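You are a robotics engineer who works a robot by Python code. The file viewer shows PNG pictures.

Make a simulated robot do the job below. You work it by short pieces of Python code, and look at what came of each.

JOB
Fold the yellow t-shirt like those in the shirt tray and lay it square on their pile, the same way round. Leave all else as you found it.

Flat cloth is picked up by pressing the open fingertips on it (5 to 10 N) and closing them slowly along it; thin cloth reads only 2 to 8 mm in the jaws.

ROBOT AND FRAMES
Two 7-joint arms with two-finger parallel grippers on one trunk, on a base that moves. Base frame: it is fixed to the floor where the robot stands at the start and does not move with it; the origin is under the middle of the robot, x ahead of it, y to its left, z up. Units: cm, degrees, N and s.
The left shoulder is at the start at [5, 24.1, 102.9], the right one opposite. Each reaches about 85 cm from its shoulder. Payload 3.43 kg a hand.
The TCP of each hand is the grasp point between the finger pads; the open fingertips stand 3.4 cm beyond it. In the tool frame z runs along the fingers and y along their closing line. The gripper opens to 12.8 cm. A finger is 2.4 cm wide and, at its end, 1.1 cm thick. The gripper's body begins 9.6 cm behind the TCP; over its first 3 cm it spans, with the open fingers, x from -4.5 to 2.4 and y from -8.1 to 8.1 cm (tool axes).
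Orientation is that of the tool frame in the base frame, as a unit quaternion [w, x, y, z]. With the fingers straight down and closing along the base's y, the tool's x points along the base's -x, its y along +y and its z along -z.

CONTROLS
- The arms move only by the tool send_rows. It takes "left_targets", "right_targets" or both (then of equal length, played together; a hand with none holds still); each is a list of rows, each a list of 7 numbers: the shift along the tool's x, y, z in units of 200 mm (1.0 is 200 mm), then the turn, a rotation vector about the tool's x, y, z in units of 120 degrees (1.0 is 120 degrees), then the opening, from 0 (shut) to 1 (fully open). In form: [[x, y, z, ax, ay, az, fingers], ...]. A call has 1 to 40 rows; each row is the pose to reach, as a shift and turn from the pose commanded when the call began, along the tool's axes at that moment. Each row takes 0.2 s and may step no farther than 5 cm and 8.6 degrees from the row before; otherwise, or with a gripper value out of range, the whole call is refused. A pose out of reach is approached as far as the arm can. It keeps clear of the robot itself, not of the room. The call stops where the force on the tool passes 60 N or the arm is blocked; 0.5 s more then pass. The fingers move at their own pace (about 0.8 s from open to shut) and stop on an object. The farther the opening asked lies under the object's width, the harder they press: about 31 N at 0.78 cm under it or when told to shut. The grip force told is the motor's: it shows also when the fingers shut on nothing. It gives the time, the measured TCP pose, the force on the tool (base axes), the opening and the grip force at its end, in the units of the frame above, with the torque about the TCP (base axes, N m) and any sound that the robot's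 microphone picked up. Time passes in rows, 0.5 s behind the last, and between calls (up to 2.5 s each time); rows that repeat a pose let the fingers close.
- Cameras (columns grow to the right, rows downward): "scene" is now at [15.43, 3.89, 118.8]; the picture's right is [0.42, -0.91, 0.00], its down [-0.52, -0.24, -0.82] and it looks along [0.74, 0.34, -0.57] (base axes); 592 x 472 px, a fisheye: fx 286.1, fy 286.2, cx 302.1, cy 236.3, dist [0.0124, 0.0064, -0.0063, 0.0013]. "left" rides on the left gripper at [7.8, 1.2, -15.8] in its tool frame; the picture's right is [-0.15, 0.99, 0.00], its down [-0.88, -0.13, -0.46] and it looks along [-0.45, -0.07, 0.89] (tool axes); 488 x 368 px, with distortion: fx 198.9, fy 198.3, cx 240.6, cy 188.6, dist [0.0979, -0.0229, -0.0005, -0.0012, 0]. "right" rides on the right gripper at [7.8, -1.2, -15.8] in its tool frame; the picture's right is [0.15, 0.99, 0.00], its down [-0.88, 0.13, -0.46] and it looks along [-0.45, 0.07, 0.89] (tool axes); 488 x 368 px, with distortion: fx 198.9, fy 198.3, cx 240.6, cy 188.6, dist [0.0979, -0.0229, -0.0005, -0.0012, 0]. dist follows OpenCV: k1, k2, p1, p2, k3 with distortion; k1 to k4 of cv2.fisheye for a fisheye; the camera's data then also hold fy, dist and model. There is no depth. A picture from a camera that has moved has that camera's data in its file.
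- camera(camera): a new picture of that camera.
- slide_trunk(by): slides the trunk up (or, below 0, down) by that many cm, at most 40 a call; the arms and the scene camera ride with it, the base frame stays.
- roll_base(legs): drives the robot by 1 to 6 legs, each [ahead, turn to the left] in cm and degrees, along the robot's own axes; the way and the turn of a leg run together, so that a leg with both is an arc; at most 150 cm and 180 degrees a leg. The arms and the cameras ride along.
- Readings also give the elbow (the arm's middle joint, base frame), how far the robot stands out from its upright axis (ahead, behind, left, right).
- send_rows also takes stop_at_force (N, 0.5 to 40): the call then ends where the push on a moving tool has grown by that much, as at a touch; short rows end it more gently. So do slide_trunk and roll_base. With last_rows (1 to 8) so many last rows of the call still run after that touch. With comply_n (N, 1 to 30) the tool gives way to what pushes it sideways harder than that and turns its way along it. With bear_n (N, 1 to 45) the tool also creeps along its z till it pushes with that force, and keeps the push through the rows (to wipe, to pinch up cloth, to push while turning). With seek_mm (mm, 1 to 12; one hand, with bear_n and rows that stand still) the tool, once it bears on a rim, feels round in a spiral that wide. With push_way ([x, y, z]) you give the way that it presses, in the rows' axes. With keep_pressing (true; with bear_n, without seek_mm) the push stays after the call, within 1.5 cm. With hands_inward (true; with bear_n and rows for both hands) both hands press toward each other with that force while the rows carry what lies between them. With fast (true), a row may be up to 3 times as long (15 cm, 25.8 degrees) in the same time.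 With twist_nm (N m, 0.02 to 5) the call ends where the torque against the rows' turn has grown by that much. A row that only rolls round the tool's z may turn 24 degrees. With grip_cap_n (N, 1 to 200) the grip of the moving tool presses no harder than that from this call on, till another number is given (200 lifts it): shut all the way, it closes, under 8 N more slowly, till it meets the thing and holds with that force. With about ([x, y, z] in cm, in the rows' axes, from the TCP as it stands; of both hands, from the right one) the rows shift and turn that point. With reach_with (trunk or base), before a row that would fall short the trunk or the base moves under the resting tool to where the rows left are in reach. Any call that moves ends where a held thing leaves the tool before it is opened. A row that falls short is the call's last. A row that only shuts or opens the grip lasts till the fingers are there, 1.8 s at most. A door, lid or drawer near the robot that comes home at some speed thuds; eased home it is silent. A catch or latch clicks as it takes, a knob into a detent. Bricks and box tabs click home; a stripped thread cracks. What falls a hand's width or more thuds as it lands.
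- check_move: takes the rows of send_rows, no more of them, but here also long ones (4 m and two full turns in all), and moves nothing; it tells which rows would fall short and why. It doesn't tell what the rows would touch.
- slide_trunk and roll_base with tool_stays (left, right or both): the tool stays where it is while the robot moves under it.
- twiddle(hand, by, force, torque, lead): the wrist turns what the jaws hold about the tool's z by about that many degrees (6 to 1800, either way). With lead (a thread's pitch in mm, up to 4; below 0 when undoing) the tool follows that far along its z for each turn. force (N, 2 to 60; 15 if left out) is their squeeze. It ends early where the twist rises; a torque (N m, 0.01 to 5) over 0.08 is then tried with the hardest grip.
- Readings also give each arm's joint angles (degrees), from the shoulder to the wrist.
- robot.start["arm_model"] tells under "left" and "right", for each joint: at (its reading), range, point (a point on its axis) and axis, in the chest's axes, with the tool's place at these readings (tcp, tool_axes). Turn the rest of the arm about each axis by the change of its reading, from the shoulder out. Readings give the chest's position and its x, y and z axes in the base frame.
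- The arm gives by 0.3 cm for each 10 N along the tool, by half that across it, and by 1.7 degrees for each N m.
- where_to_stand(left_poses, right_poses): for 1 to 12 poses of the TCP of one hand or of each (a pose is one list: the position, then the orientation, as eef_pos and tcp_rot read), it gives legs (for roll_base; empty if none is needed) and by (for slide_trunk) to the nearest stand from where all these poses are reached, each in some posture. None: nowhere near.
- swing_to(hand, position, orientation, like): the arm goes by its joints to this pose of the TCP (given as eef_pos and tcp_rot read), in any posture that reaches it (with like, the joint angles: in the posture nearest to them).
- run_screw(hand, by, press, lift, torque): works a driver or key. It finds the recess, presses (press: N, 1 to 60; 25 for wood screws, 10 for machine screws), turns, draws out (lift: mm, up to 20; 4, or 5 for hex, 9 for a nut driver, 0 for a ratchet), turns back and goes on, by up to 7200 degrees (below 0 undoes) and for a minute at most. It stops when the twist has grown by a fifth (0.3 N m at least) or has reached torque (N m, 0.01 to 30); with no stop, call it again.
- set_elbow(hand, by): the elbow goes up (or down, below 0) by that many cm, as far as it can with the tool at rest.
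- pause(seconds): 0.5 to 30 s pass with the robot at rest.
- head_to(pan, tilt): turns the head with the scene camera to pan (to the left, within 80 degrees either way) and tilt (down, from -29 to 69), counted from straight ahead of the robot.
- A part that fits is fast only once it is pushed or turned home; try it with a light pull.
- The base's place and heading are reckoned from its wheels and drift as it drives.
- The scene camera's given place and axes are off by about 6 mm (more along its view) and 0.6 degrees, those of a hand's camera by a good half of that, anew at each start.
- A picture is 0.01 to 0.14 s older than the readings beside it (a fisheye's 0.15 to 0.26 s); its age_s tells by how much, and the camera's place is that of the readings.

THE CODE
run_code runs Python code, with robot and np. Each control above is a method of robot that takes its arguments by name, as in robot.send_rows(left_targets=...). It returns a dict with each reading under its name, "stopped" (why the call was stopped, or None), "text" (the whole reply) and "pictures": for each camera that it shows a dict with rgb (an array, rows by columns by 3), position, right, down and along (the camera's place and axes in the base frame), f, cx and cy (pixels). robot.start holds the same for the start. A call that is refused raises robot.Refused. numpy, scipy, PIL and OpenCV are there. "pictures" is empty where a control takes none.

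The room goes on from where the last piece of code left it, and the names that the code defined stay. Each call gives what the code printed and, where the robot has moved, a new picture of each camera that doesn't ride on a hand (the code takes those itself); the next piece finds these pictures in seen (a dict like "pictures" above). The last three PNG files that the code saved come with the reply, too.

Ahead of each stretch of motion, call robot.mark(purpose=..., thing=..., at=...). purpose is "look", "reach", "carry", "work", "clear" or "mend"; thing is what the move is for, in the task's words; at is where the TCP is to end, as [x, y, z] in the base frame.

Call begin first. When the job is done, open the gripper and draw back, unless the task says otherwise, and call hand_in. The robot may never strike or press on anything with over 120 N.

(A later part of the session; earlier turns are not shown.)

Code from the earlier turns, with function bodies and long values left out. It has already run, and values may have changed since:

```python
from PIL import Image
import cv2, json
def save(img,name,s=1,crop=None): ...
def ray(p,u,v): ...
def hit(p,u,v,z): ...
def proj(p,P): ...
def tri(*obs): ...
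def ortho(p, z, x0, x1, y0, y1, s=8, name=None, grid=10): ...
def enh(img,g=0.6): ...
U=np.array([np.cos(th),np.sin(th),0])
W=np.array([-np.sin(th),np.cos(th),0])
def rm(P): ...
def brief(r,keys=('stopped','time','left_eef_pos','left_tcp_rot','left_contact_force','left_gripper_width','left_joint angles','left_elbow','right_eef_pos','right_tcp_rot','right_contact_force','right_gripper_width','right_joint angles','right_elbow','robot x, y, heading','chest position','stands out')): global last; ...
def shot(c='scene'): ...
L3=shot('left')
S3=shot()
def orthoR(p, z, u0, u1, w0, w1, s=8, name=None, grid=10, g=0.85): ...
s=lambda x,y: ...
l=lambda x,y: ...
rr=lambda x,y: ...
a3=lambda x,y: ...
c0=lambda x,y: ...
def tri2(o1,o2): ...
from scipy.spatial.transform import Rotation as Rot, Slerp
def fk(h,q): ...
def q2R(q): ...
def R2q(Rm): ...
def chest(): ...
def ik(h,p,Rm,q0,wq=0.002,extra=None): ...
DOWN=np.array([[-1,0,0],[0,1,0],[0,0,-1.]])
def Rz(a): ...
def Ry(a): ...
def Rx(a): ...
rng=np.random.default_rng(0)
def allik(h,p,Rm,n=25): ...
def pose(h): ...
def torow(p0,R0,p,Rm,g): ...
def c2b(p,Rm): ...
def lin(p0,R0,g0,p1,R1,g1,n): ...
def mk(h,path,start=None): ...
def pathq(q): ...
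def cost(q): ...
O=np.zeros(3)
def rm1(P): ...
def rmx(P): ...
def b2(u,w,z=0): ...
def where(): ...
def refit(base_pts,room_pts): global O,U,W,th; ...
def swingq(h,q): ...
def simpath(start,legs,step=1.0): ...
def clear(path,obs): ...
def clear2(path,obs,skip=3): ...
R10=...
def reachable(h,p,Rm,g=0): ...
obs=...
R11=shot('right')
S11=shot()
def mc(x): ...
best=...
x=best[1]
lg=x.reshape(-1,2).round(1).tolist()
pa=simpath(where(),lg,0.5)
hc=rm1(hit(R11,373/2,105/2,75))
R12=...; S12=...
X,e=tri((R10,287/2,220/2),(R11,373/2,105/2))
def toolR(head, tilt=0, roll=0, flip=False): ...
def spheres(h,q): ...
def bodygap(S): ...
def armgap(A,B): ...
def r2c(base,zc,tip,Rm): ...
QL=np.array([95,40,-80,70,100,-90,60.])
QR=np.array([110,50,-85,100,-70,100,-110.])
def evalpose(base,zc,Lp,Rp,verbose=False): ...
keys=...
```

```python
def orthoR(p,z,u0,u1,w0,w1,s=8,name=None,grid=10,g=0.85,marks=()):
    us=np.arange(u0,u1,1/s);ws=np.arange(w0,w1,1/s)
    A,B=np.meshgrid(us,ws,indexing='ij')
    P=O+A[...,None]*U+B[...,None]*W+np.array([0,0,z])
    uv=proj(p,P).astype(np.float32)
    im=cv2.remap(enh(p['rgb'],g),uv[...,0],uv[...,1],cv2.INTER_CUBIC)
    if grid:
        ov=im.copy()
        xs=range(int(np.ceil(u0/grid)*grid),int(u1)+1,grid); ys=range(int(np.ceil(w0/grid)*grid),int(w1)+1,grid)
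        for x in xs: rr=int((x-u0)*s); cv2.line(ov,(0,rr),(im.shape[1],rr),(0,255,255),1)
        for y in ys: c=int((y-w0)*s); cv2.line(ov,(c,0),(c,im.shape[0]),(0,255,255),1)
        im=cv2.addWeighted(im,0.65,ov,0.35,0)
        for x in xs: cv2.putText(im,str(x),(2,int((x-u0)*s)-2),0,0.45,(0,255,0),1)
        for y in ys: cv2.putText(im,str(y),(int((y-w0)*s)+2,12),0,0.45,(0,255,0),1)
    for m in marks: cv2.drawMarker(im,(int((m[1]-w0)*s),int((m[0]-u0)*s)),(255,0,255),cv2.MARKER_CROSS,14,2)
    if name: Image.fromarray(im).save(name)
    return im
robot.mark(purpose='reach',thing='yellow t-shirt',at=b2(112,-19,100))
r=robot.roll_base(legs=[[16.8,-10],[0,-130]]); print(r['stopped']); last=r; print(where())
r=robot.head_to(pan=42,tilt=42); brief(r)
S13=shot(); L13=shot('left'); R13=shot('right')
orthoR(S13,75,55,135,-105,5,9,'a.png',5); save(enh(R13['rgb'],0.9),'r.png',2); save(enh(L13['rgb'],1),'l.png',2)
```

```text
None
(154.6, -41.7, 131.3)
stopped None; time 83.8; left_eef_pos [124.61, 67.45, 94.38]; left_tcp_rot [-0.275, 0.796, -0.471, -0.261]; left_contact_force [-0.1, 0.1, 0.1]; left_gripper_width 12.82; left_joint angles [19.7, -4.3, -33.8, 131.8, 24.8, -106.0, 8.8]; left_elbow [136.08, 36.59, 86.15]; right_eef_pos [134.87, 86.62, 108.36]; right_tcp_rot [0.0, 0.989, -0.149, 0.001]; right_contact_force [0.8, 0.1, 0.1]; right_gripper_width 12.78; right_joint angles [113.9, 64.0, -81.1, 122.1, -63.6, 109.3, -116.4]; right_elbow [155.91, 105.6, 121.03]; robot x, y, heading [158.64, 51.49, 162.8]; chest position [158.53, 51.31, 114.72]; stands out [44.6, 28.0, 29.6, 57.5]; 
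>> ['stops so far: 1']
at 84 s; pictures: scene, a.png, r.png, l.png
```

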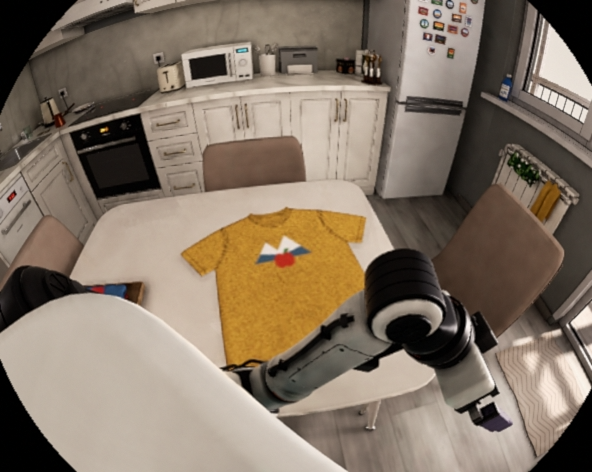

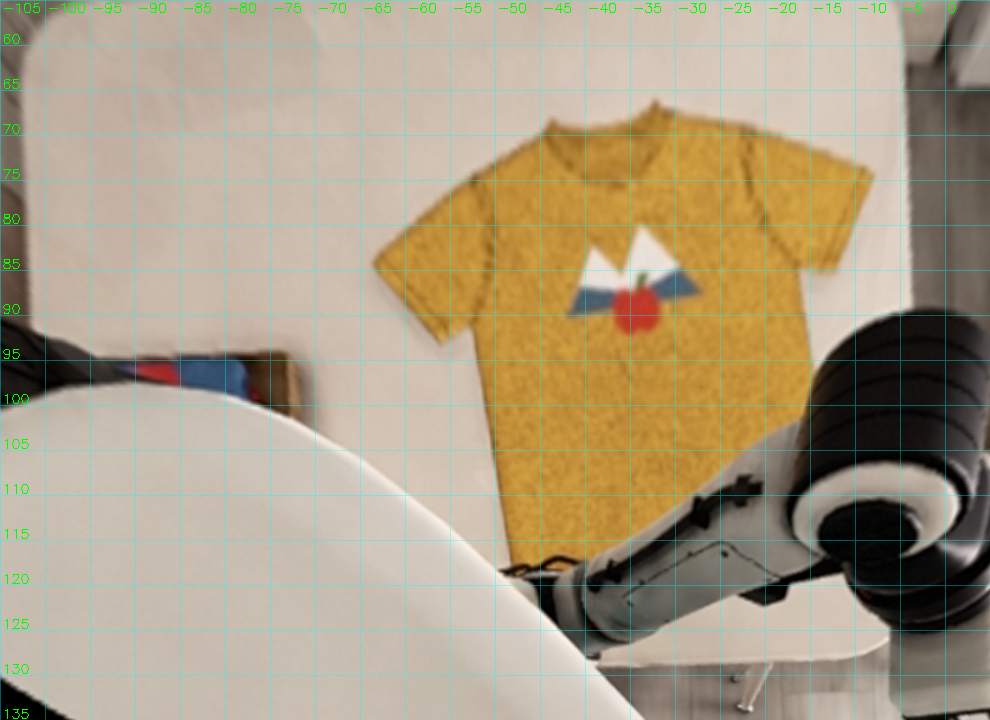

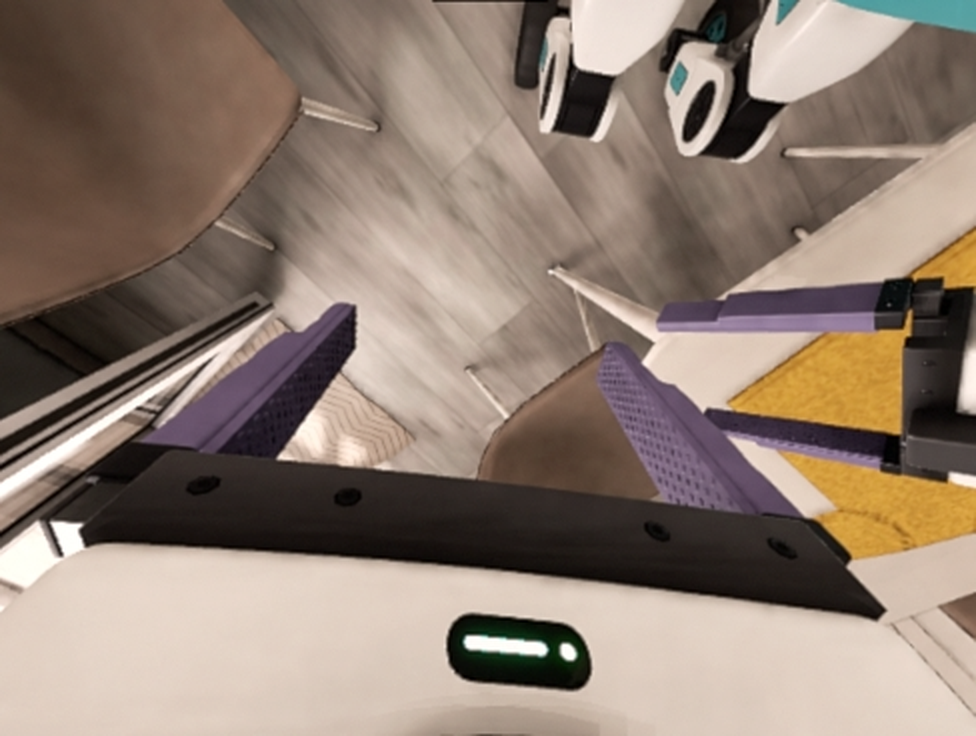

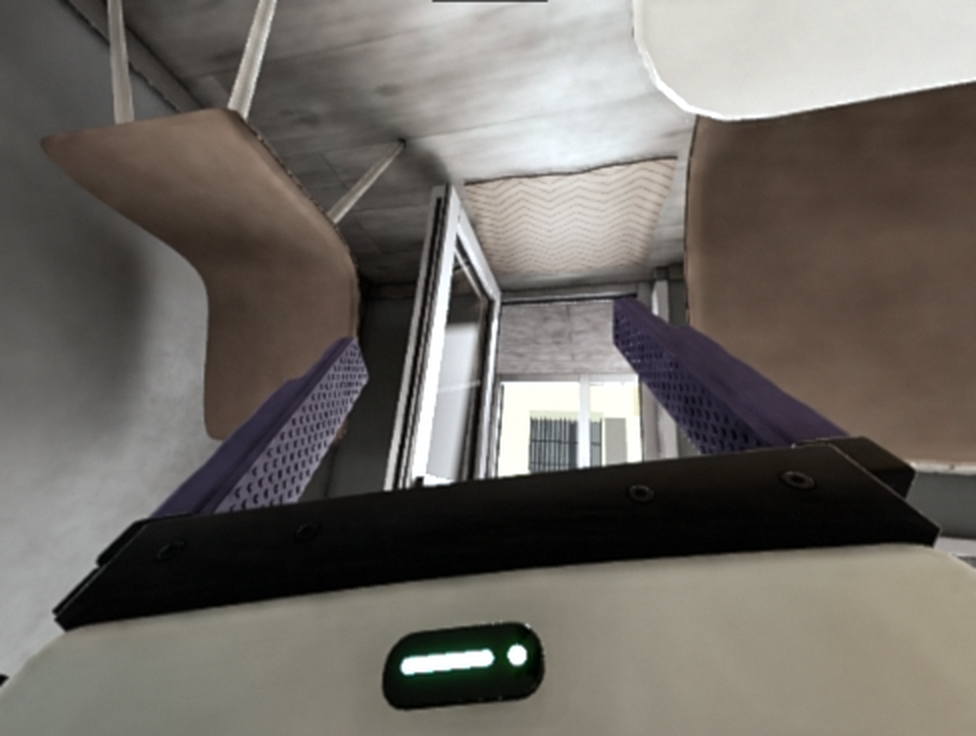

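```python
refit([hit(R13,552/2,270/2,0.5),hit(R13,376/2,127/2,0.5),hit(R13,728/2,405/2,75),hit(S13,181,255,75),hit(R13,468/2,369/2,0.5)],[(124.1,-3.3),(183.2,9.6),(114.7,-10.8),(83.3,-61.7),(116.6,38.6)])
print(where())
save(S13['rgb'],'b.png',5,(170,190,380,380))
orthoR(S13,75.2,60,125,-68,0,14,'a.png',5)
print('hemR',rm1(hit(R13,728/2,405/2,75)),'edge',rm1(hit(R13,835/2,512/2,75)),rm1(hit(R13,975/2,228/2,75)),'table',rm1(hit(R13,975/2,122/2,75)),rm1(hit(R13,735/2,285/2,75)))
```

```text
th 32.7 res [[0.5, 0.0], [0.1, 0.0], [-1.0, 0.1], [0.3, 0.0], [0.2, -0.1]]
(153.7, -41.5, 130.1)
hemR [113.7 -10.7  75. ] edge [ 85.2 -13.5  75. ] [117.9 -40.   75. ] table [128.8 -42.5  75. ] [128.9 -18.9  75. ]
at 84 s; pictures: b.png, a.png
```

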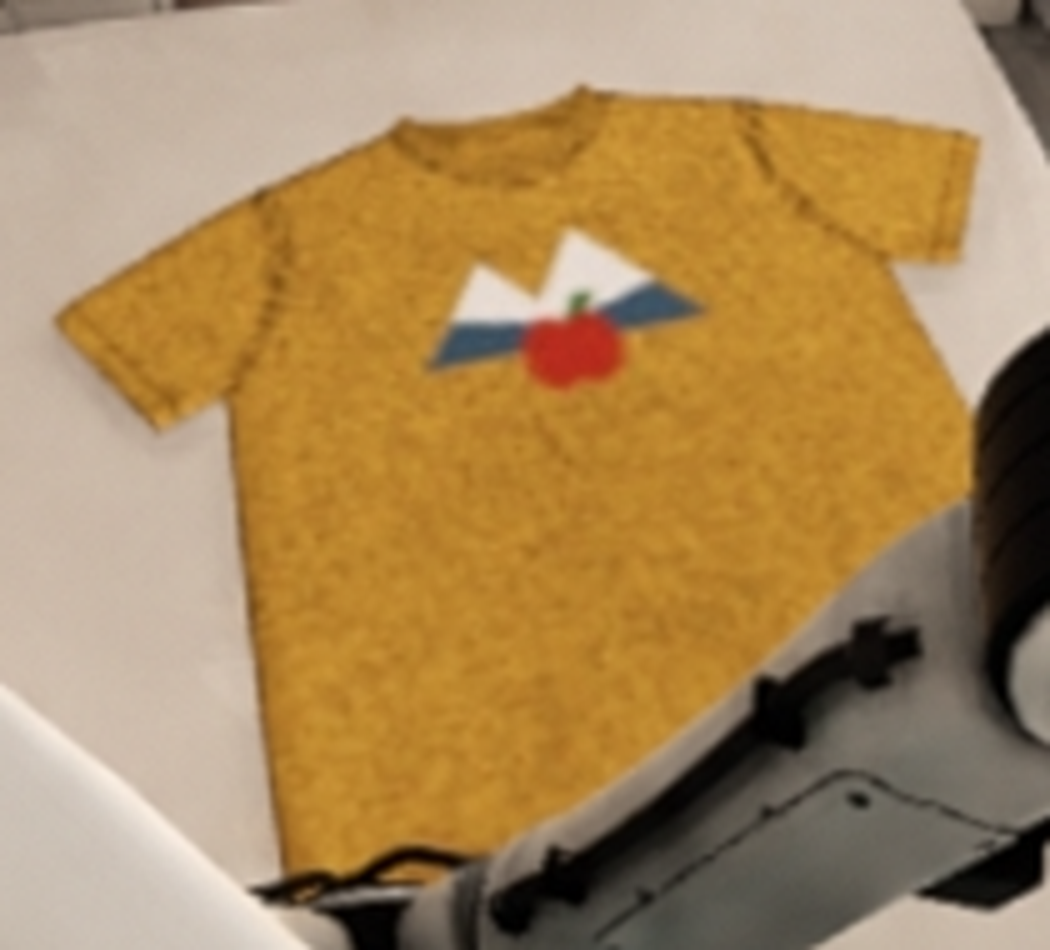

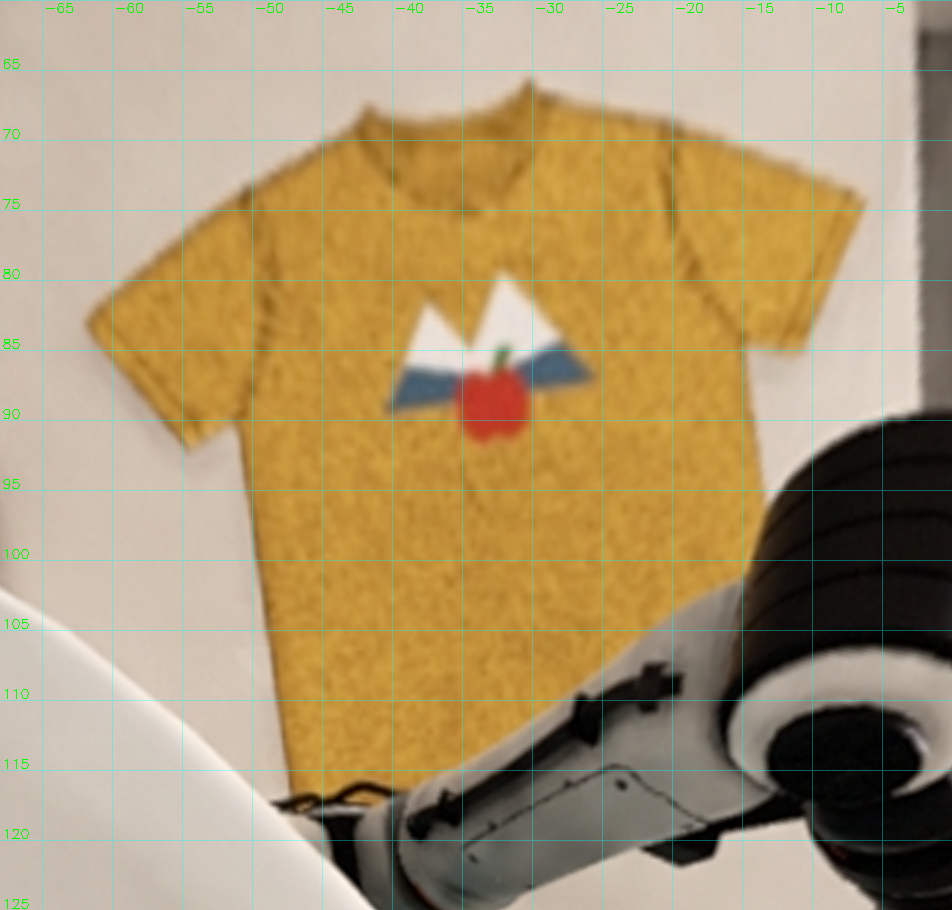

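```python
save(enh(R12['rgb'],0.8),'a.png',7,(80,145,230,245))
save(enh(S12['rgb'],0.8),'b.png',7,(380,255,530,360))
save(enh(L3['rgb'],0.8),'c.png',6,(330,35,488,215))
```

```text
at 84 s; pictures: a.png, b.png, c.png
```

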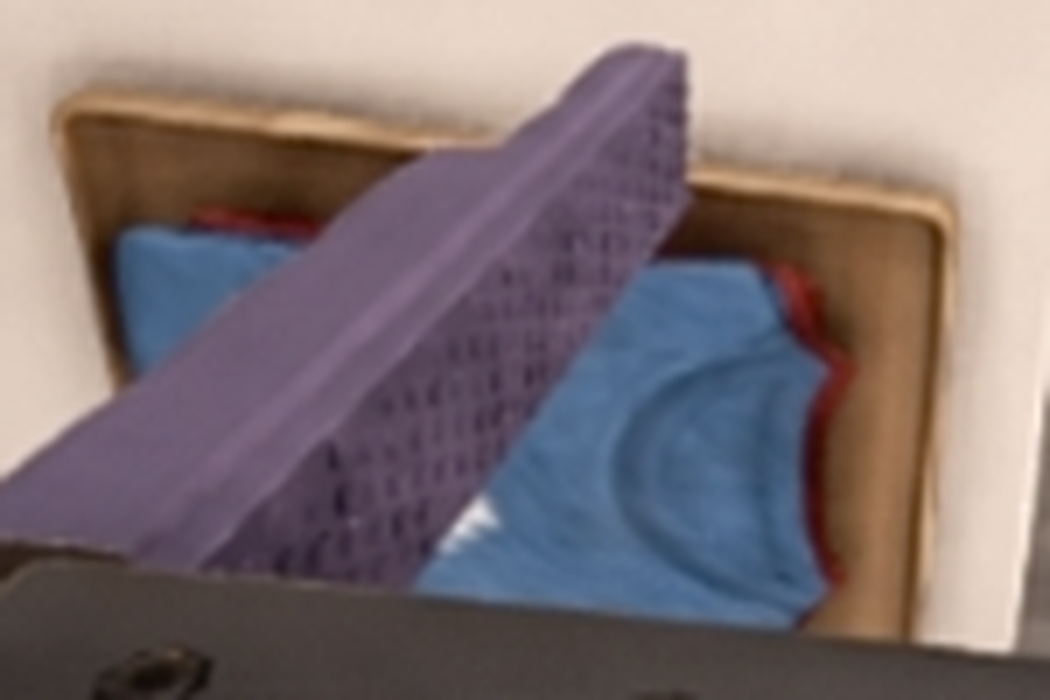

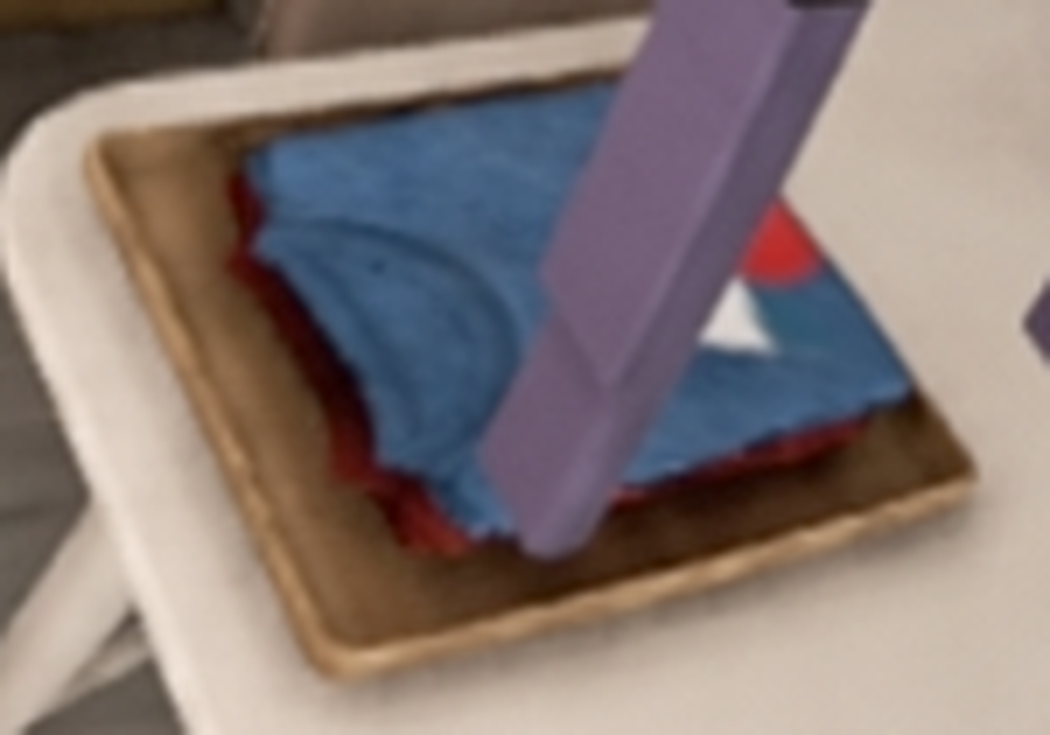

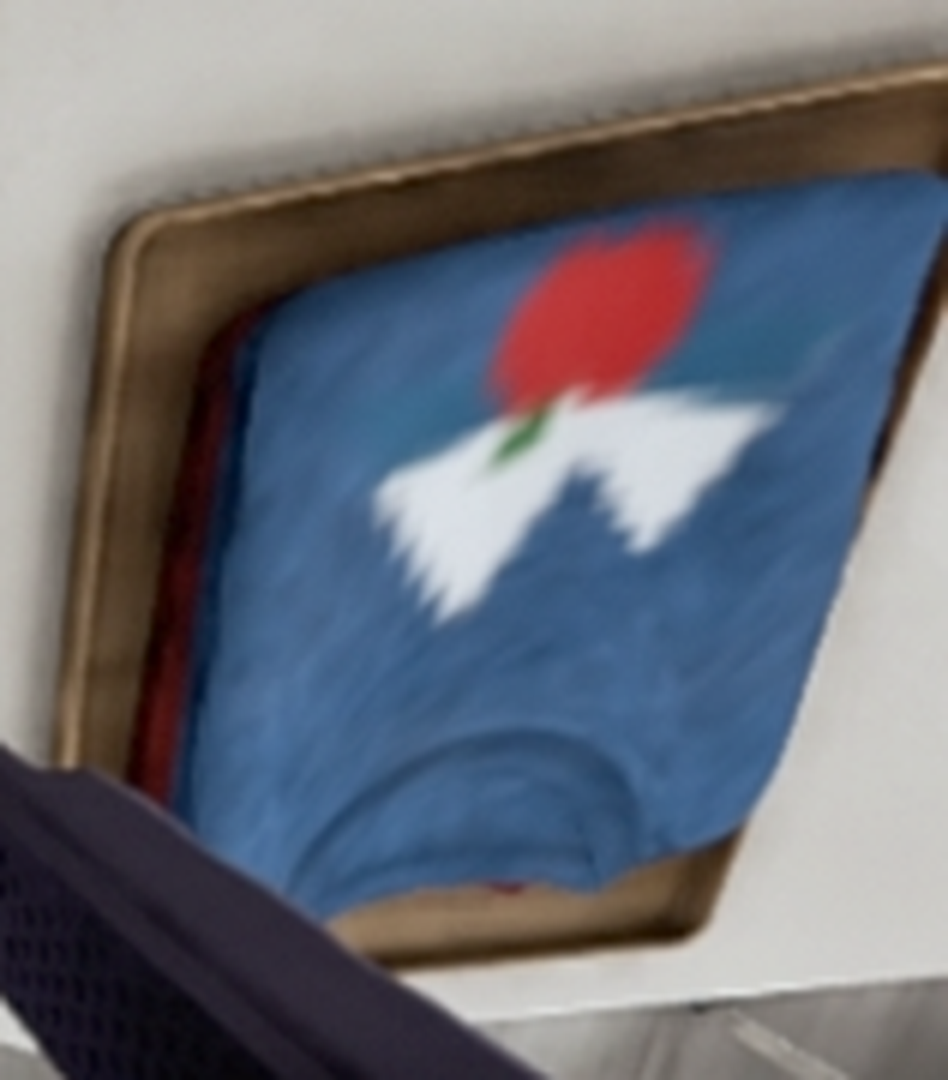

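```python
ra=lambda x,y:(R12,80+x/7,145+y/7); sb=lambda x,y:(S12,380+x/7,255+y/7); lc=lambda x,y:(L3,330+x/6,35+y/6); s3=lambda x,y:(S3,20+x/5,180+y/5)
for n,o in dict(tipR=[ra(828,375),sb(378,467)],tipL=[ra(828,592),sb(252,252)],cornR=[ra(755,265),sb(470,535)],foldR=[ra(122,232),sb(912,385)],trayNR=[ra(950,200),sb(335,672)],trayFR=[ra(62,102),sb(975,480)]).items():
    X,e=tri(*o);print(n,rm1(X),e)
for z in (79,80,81):
    print(z,'S12',[rm1(hit(*o,z))[:2].tolist() for o in (sb(378,467),sb(252,252),sb(470,535),sb(245,160),sb(912,385),sb(610,85))])
    print(z,'S3 ',[rm1(hit(*o,z))[:2].tolist() for o in (s3(628,440),s3(815,605),s3(1090,350),s3(850,270),s3(895,255),s3(1060,320),s3(700,372),s3(950,490))])
    print(z,'L3 ',[rm1(hit(*o,z))[:2].tolist() for o in (lc(262,305),lc(945,180),lc(190,830),lc(755,815),lc(600,890),lc(378,495),lc(782,405),lc(640,228))])
```

```text
tipR [118.9 -75.1  79.7] [0.23, 0.23]
tipL [119.1 -85.6  79.4] [0.01, 0.01]
cornR [116.1 -72.   78.4] [0.15, 0.15]
foldR [ 97.3 -71.2  82. ] [0.04, 0.04]
trayNR [122.8 -68.7  77.8] [0.07, 0.07]
trayFR [ 94.9 -67.8  79.7] [0.04, 0.04]
79 S12 [[118.5, -75.3], [118.9, -85.9], [116.5, -71.8], [117.0, -90.7], [93.9, -73.1], [97.7, -92.0]]
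79 S3  [[93.5, -72.9], [93.9, -91.6], [115.5, -88.8], [111.4, -70.9], [114.1, -72.1], [116.3, -85.5], [99.6, -71.3], [103.4, -90.9]]
79 L3  [[93.7, -89.7], [93.3, -71.0], [111.9, -88.9], [113.9, -69.0], [116.5, -73.4], [100.1, -84.8], [99.1, -73.3], [93.3, -79.2]]
80 S12 [[119.2, -74.7], [119.5, -85.1], [117.2, -71.2], [117.7, -89.8], [95.0, -72.5], [98.8, -91.0]]
80 S3  [[93.2, -74.2], [93.6, -92.5], [114.8, -89.8], [110.7, -72.2], [113.4, -73.4], [115.5, -86.5], [99.2, -72.6], [102.9, -91.9]]
80 L3  [[93.6, -90.3], [93.2, -72.0], [111.5, -89.4], [113.3, -70.1], [115.9, -74.4], [99.9, -85.5], [98.9, -74.2], [93.2, -80.0]]
81 S12 [[119.9, -74.0], [120.2, -84.2], [117.9, -70.6], [118.4, -88.8], [96.2, -71.9], [99.9, -90.0]]
81 S3  [[92.9, -75.4], [93.3, -93.4], [114.0, -90.8], [110.1, -73.5], [112.7, -74.7], [114.8, -87.5], [98.8, -74.0], [102.4, -92.8]]
81 L3  [[93.5, -90.9], [93.1, -73.0], [111.0, -90.0], [112.8, -71.1], [115.3, -75.3], [99.6, -86.2], [98.7, -75.1], [93.1, -80.8]]
at 84 s; pictures: none, as the robot has not moved
```

```python
from scipy.interpolate import PchipInterpolator, CubicSpline
def RB(): return np.array([U,W,[0,0,1.]]).T
def tipR(h):
    p,Rm=pose(h); return rmx(p+3.4*Rm[:,2]),RB().T@Rm
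def tobase(tip,Rm):
    Rb=RB()@Rm; return O+RB()@np.asarray(tip,float)-3.4*Rb[:,2],Rb
GW=12.8
def gnow(h): return last[h+'_gripper_width']
def curve(way,n,ease=0.7):
    # way: list of (t,tip,R,opening cm), t from 0 to 1
    T=np.array([w[0] for w in way],float); P=np.array([w[1] for w in way],float)
    f=PchipInterpolator(T,P) if len(T)>2 else (lambda t:P[0]+(P[1]-P[0])*t)
    R0=way[0][2]; rv=np.array([Rot.from_matrix(w[2]@R0.T).as_rotvec() for w in way])
    fr=PchipInterpolator(T,rv) if len(T)>2 else (lambda t:rv[1]*t)
    out=[]
    for i in range(1,n+1):
        t=i/n; t=(1-ease)*t+ease*(3*t*t-2*t**3)
        out.append((f(t),Rot.from_rotvec(fr(t)).as_matrix()@R0,float(np.interp(t,T,[w[3] for w in way]))))
    return out
CMD={}
def start(h):
    return CMD.get(h) or tipR(h)
def rowsof(h,path):
    p0,R0=tobase(*start(h))
    return [[float(v) for v in torow(p0,R0,*tobase(t,Rm),g/GW)] for t,Rm,g in path]
def steps(rows):
    a=np.array([[0]*7]+rows); dp=np.linalg.norm(np.diff(a[:,:3],axis=0),axis=1).max()*20
    Rs=Rot.from_rotvec(np.radians(a[:,3:6]*120)); da=np.degrees((Rs[:-1].inv()*Rs[1:]).magnitude()).max()
    return round(dp,1),round(da,1)
def plan(n,ease=0.7,**ways):
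    out={};paths={}
    for h,way in ways.items():
        g0=way[0] if np.isscalar(way[0]) else gnow(h)
        way=[w for w in way if not np.isscalar(w)]
        paths[h]=curve([(0,*start(h),g0)]+way,n,ease); out[h+'_targets']=rowsof(h,paths[h]); print(h,'max step',steps(out[h+'_targets']))
    return out,paths
def simarms(paths):
    c,A=chest(); q={h:np.array(last[h+'_joint angles']) for h in ('left','right')}; worst=[99,99,99]; low=200
    n=len(next(iter(paths.values())))
    for i in range(n):
        for h in paths:
            p,Rb=tobase(*paths[h][i][:2]); q[h],e,a,pts=ik(h,A.T@(p-c),A.T@Rb,q[h],wq=0.02)
        S={h:spheres(h,q[h]) for h in q}
        worst=np.minimum(worst,[armgap(S['left'],S['right']),bodygap(S['left']),bodygap(S['right'])])
        low=min(low,min((S[h][:10,2]-S[h][:10,3]).min() for h in S)+c[2])
    print('gaps arm/body',worst,'lowest link',round(low,1),q)
def show(r,hs=('left','right')):
    global last; last=r
    print('stopped',r['stopped'],'t',r['time'],'base',where(),'zc',r['chest position'][2])
    for h in hs:
        t,Rm=tipR(h); F=RB().T@np.array(r[h+'_contact_force'])
        print(' ',h,'tip',t.round(2).tolist(),'z',Rm[:,2].round(2).tolist(),'F',F.round(1).tolist(),'w',r[h+'_gripper_width'],'grip',r[h+'_finger_force'],'q',r[h+'_joint angles'],'elb',rm1(np.array(r[h+'_elbow'])))
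    ex=[l for l in r['text'].split('\n') if not any(l.startswith(k) for k in ('time','left_eef','right_eef','left_tcp','right_tcp','left_contact','right_contact','left_torque','right_torque','left_gripper','right_gripper','left_finger','right_finger','left_joint','right_joint','left_elbow','right_elbow','trunk travel','robot x','stands out','chest','head pan','stops so far'))]
    if ex: print('>>',ex)
def go(pl,**kw):
    rows,paths=pl; r=robot.send_rows(**rows,**kw); show(r)
    for h in paths:
        if r['stopped'] or 'bear_n' in kw or 'short' in r['text']: CMD.pop(h,None)
        else: CMD[h]=paths[h][-1][:2]
    return r
def chk(pl):
    print(robot.check_move(**pl[0])['text'])
HD=188.3
far=np.array([71.1,-25.3,75.8]); near=np.array([111.9,-19.3,75.3]); up=np.array([0,0,1.])
RL=toolR(HD,27); RR=toolR(HD,0)
tl,Rl0=tipR('left'); tr,Rr0=tipR('right'); print(tl,tr)
pl=plan(24,left=[(1,far+[1.5,0,7],RL,5.5)],right=[(0.25,tr+[-1,0,0],Rr0,12),(1,near+7*up,RR,5.5)])
chk(pl); simarms(pl[1])
```

```text
[134.5  -7.5  92. ] [152.7   0.9 105. ]
left max step (np.float64(3.5), np.float64(6.0))
right max step (np.float64(4.3), np.float64(5.2))
right hand would fall short: row 24 (row 24: the arm would meet the robot's body; short by 2.1 cm and 2.0 degrees; no clear posture reaches the last pose from here; it does with the tool turned by [-15.0, 1.0, 0.0] degrees about the base axes; with reach_with the robot looks for a place from which the rows are in reach)
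gaps arm/body [ 6.6 -1.8  7.9] lowest link 79.7 {'left': array([ 54. ,  18.8,   1.2,  53.3,  -8.4, -89. ,  42.4]), 'right': array([  85.4,  -22. ,  -95.6,   50.2,  -90.8,   84.2, -165.6])}
at 84 s; pictures: scene
```

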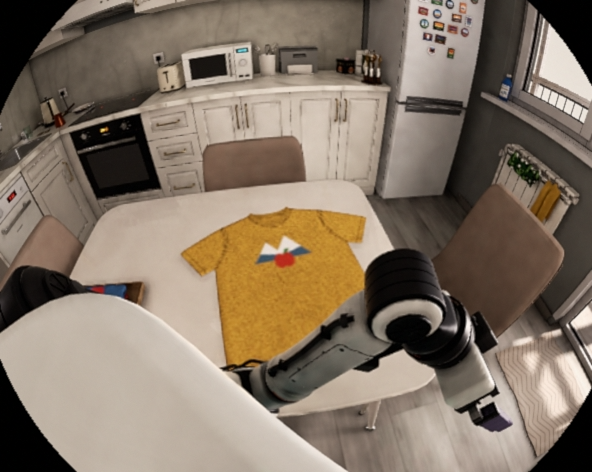

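```python
def j2need(h,tip,Rm,base=None,zc=None):
    p,Rc=r2c(base or where(),zc or last['chest position'][2],tip,Rm); wr=p-23.6*Rc[:,2]
    v=wr-[5,24.1 if h=='left' else -24.1,0]; d=np.linalg.norm(v); v=v/d
    if d>61: return round(d,1),None
    al=np.degrees(np.arccos(np.clip((31.06**2+d*d-30.07**2)/(2*31.06*d),-1,1)))
    return round(d,1),round(np.degrees(np.arcsin(v[1]*(1 if h=='left' else -1)))+al,1)
for tip,tilt,roll in [(near,0,0),(near,10,0),(near,15,0),(near,20,0),([120,-30,76],0,0),([120,-30,76],15,0),([120,-38,76],0,-25),([120,-38,76],15,-25),([124,-25,76],0,0),([124,-20,76],0,0),([120,-20,76],0,0)]:
    Rm=toolR(HD,tilt,roll); ok,t=reachable('right',*tobase(tip,Rm),g=0.4); print(tip,tilt,roll,j2need('right',tip,Rm),ok,t[:150])
```

```text
[111.9 -19.3  75.3] 0 0 (np.float64(58.4), np.float64(-28.8)) False right hand would fall short: row 1 (row 1: the arm would meet the other arm; short by 15.3 cm and 16.0 degrees; no clear posture reaches the last pose
[111.9 -19.3  75.3] 10 0 (np.float64(54.0), np.float64(-17.0)) False right hand would fall short: row 1 (row 1: the arm would meet the other arm; short by 18.7 cm and 21.0 degrees; the last pose is in reach with the tru
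[111.9 -19.3  75.3] 15 0 (np.float64(52.0), np.float64(-12.4)) False right hand would fall short: row 1 (row 1: the arm would meet the other arm; short by 18.9 cm and 21.0 degrees; the last pose is in reach with the tru
[111.9 -19.3  75.3] 20 0 (np.float64(50.1), np.float64(-8.3)) False right hand would fall short: row 1 (row 1: the arm would meet the other arm; short by 19.1 cm and 22.0 degrees; the last pose is in reach with the tru
[120, -30, 76] 0 0 (np.float64(50.9), np.float64(-23.5)) False right hand would fall short: row 1 (row 1: the arm would meet the other arm; short by 25.8 cm and 28.0 degrees; no clear posture reaches the last pose
[120, -30, 76] 15 0 (np.float64(44.4), np.float64(-12.8)) False right hand would fall short: row 1 (row 1: the arm would meet the other arm; short by 21.4 cm and 25.0 degrees; the last pose is in reach with the tru
[120, -38, 76] 0 -25 (np.float64(52.7), np.float64(-22.3)) False right hand would fall short: row 1 (row 1: the arm would meet the other arm; short by 27.7 cm and 30.0 degrees; no clear posture reaches the last pose
[120, -38, 76] 15 -25 (np.float64(46.3), np.float64(-10.8)) False right hand would fall short: row 1 (row 1: the arm would meet the other arm; short by 23.3 cm and 25.0 degrees; the last pose is in reach with the tru
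[124, -25, 76] 0 0 (np.float64(46.5), np.float64(-11.4)) False right hand would fall short: row 1 (row 1: the arm would meet the other arm; short by 17.5 cm and 21.0 degrees; no clear posture reaches the last pose
[124, -20, 76] 0 0 (np.float64(46.5), np.float64(-5.5)) False right hand would fall short: row 1 (row 1: the arm would meet the other arm; short by 15.5 cm and 19.0 degrees; no clear posture reaches the last pose
[120, -20, 76] 0 0 (np.float64(50.3), np.float64(-11.8)) False right hand would fall short: row 1 (row 1: the arm would meet the other arm; short by 16.8 cm and 20.0 degrees; the last pose is in reach with the tru
at 84 s; pictures: scene
```

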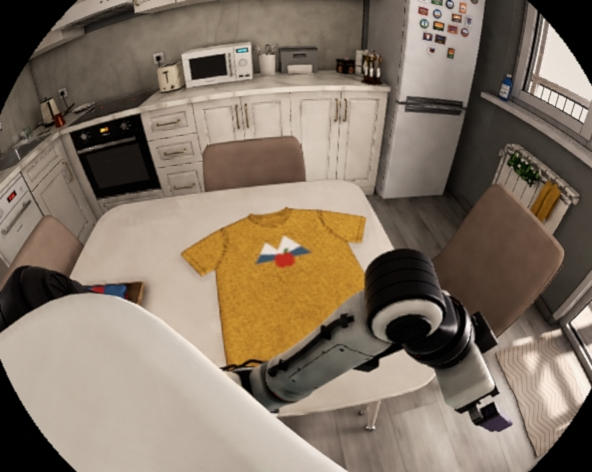

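```python
def chain(seq,nper=4):
    P={'left':[],'right':[]}; prev={h:start(h) for h in P}
    for name,Lp,Rp in seq:
        for h,(t,Rm) in (('left',Lp),('right',Rp)):
            P[h]+=curve([(0,*prev[h],4),(1,np.array(t,float),Rm,4)],nper,0); prev[h]=(np.array(t,float),Rm)
    t=robot.check_move(left_targets=rowsof('left',P['left']),right_targets=rowsof('right',P['right']))['text']
    print([(n,(i+1)*nper) for i,(n,_,_) in enumerate(seq)]); print(t)
    for name,Lp,Rp in seq: print('  ',name,j2need('left',*Lp),j2need('right',*Rp))
F=dict(flip=True)
RR=toolR(HD,20,**F)
seq=[('a',(far+[25,0,14],toolR(160,27)),(tr+[-12,-3,-4],toolR(70,0))),
     ('pre',(far+[2,0,7],RL),(near+[2,0,7],RR)),('pinch',(far,RL),(near,RR)),
     ('top',([83,-8,116],toolR(185,55)),([123.6,-4,114],toolR(185,20,**F))),
     ('mid',([83,-26,95],toolR(187,35,10)),([123.6,-21,95],toolR(187,15,**F))),
     ('end',([83,-43,77],toolR(188,15,25)),([123.6,-37,77],toolR(188,10,**F))),
     ('f2a',([84,-11,75.8],toolR(188,28)),([120,-10,75.5],toolR(188,10,**F))),
     ('f2b',([87,-37,77],toolR(188,15,20)),([122,-24,77],toolR(188,10,**F)))]
chain(seq)
```

```text
[('a', 4), ('pre', 8), ('pinch', 12), ('top', 16), ('mid', 20), ('end', 24), ('f2a', 28), ('f2b', 32)]
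right hand would fall short: row 24 (row 24: the arm would meet the robot's body; short by 3.9 cm and 1.0 degrees; the last pose is in reach with the trunk moved by -30.0 cm; with reach_with the robot looks for a place from which the rows are in reach)
   a (np.float64(34.0), np.float64(60.5)) (np.float64(37.1), np.float64(37.9))
   pre (np.float64(56.0), np.float64(40.6)) (np.float64(46.6), np.float64(-4.5))
   pinch (np.float64(59.0), np.float64(32.8)) (np.float64(50.1), np.float64(-8.3))
   top (np.float64(56.8), np.float64(11.4)) (np.float64(47.7), np.float64(19.2))
   mid (np.float64(41.8), np.float64(58.5)) (np.float64(39.0), np.float64(3.2))
   end (np.float64(43.0), np.float64(90.4)) (np.float64(44.5), np.float64(-22.4))
   f2a (np.float64(58.5), np.float64(15.5)) (np.float64(47.8), np.float64(5.4))
   f2b (np.float64(40.1), np.float64(82.8)) (np.float64(43.7), np.float64(-5.8))
at 84 s; pictures: scene
```

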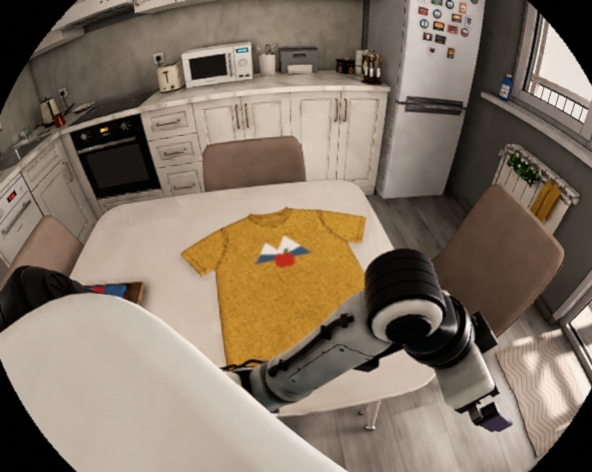

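```python
pl=plan(24,left=[(0.5,far+[28,6,14],toolR(150,25),9),(1,far+[2.5,0.4,6],RL,5.5)],right=[(0.3,tr+[-5,-1,-2],toolR(105,3),12),(1,near+[2,0.3,6],RR,5.5)])
chk(pl); simarms(pl[1])
```

```text
left max step (np.float64(3.6), np.float64(7.1))
right max step (np.float64(3.6), np.float64(7.7))
every row is in reach
gaps arm/body [15.4 -1.8 10.7] lowest link 80.3 {'left': array([ 57.2,  33.9, -34.3,  55.5,  23.6, -87.1,  60.6]), 'right': array([  87.5,   -1.2, -102. ,   88.2, -104. ,   61.4,   36. ])}
at 84 s; pictures: scene
```

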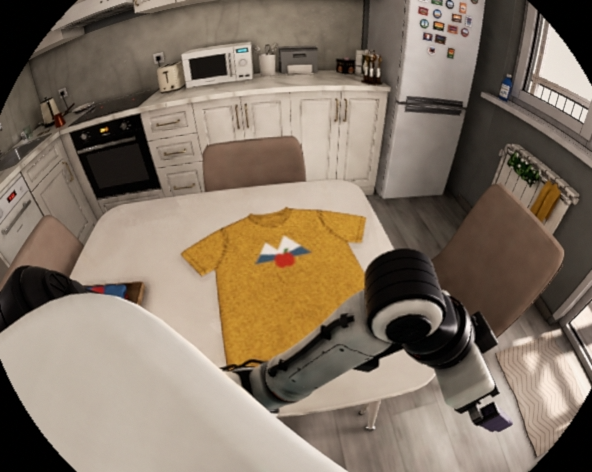

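```python
robot.mark(purpose='reach',thing='yellow t-shirt: shoulder and hem on the right fold line',at=tobase(far,RL)[0].round(1).tolist())
r=go(pl)
La=shot('left');Ra=shot('right');Sa=shot()
save(La['rgb'],'l.png',2);save(Ra['rgb'],'r.png',2)
a=orthoR(La,75.2,60,95,-50,-5,12,None,5,marks=[far]); b=orthoR(Ra,75.2,95,130,-50,-5,12,None,5,marks=[near]); Image.fromarray(np.vstack([a,b])).save('a.png')
```

```text
stopped None t 89.5 base (153.7, -41.5, 130.1) zc 114.7
  left tip [73.69, -25.02, 81.88] z [-0.45, -0.07, -0.89] F [0.4, 0.1, -0.4] w 5.51 grip 0.1 q [61.7, 38.4, -48.0, 56.2, 34.1, -84.7, 65.8] elb [103.2 -47.9 103.8]
  right tip [113.81, -18.92, 81.54] z [-0.34, -0.05, -0.94] F [-0.4, -0.4, -0.4] w 5.5 grip 0.0 q [88.6, -1.2, -102.8, 88.5, -103.1, 60.3, 36.3] elb [146.9  -0.1 113.6]
>> ["left joints allow a turn about the tool's z of: [250.0, -140.0]", "right joints allow a turn about the tool's z of: [170.0, -210.0]"]
at 90 s; pictures: scene, l.png, r.png, a.png
```

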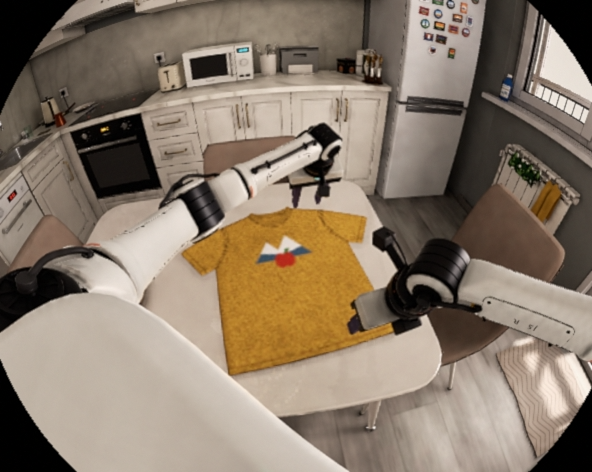

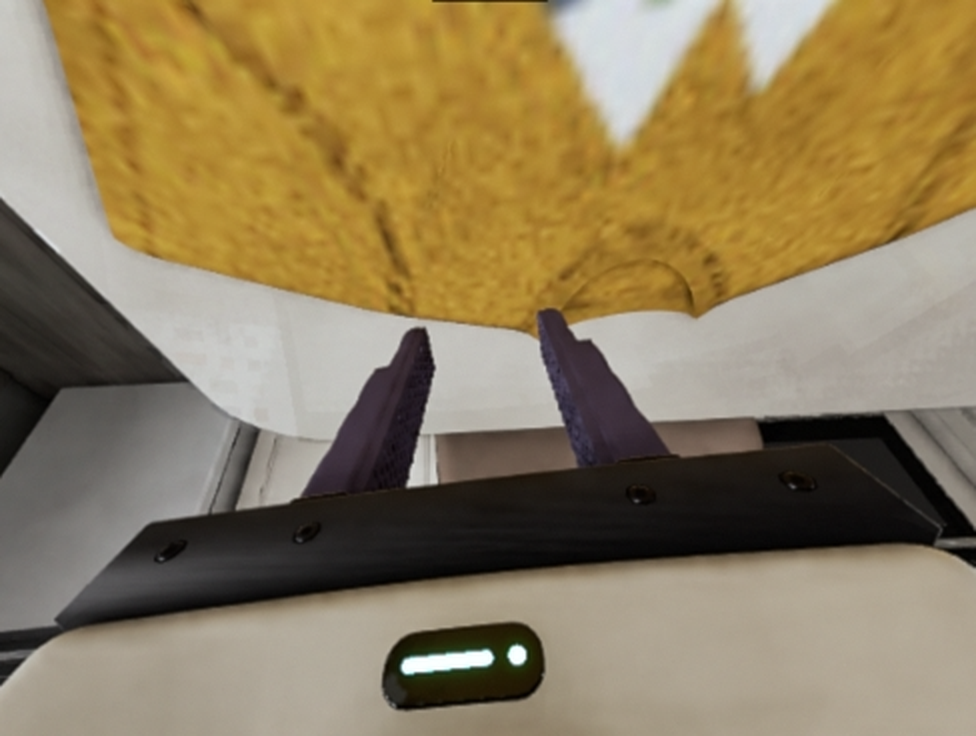

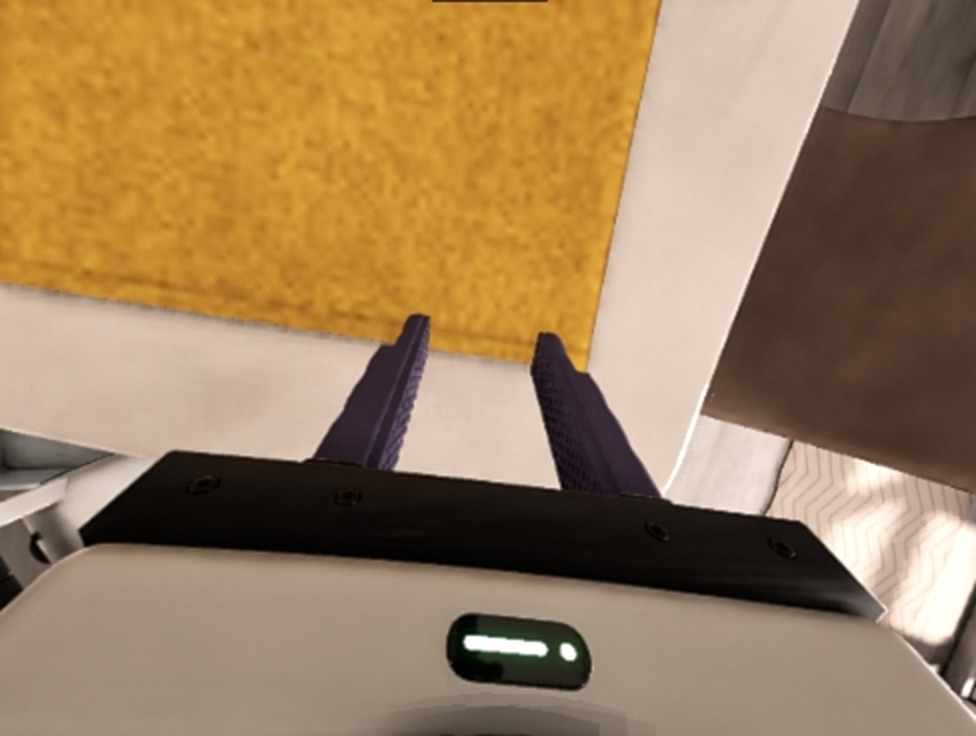

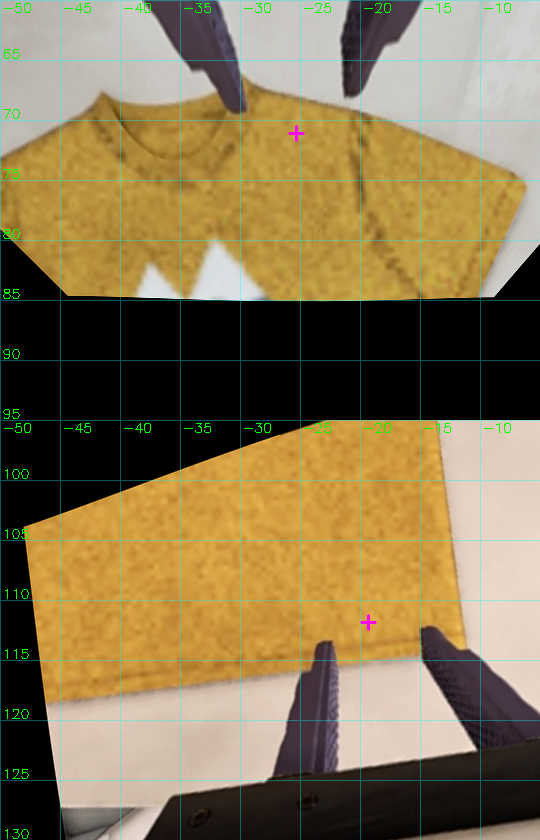

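```python
save(enh(La['rgb'],0.8),'a.png',8,(250,95,390,185))
save(enh(Ra['rgb'],0.8),'b.png',6,(0,120,200,190))
save(enh(La['rgb'],0.8),'c.png',7,(10,0,160,160))
X,e=tri((La,696/2,319/2),(Sa,170+403/5,190+118/5)); print('collar tip',rm1(X),e)
X,e=tri((La,622/2,152/2),(Sa,170+573/5,190+228/5)); print('peak',rm1(X),e)
X,e=tri((La,114/2,236/2),(Sa,170+980/5,190+135/5)); print('sleeve',rm1(X),e)
X,e=tri((Ra,587/2,371/2),(R13,728/2,405/2)); print('hem',rm1(X),e)
```

```text
collar tip [ 67.5 -41.7  75. ] [0.12, 0.12]
peak [ 80.  -32.   75.6] [0.14, 0.14]
sleeve [76.2 -6.9 76.4] [0.27, 0.27]
hem [113.9 -10.8  75.1] [0.19, 0.19]
at 90 s; pictures: a.png, b.png, c.png
```

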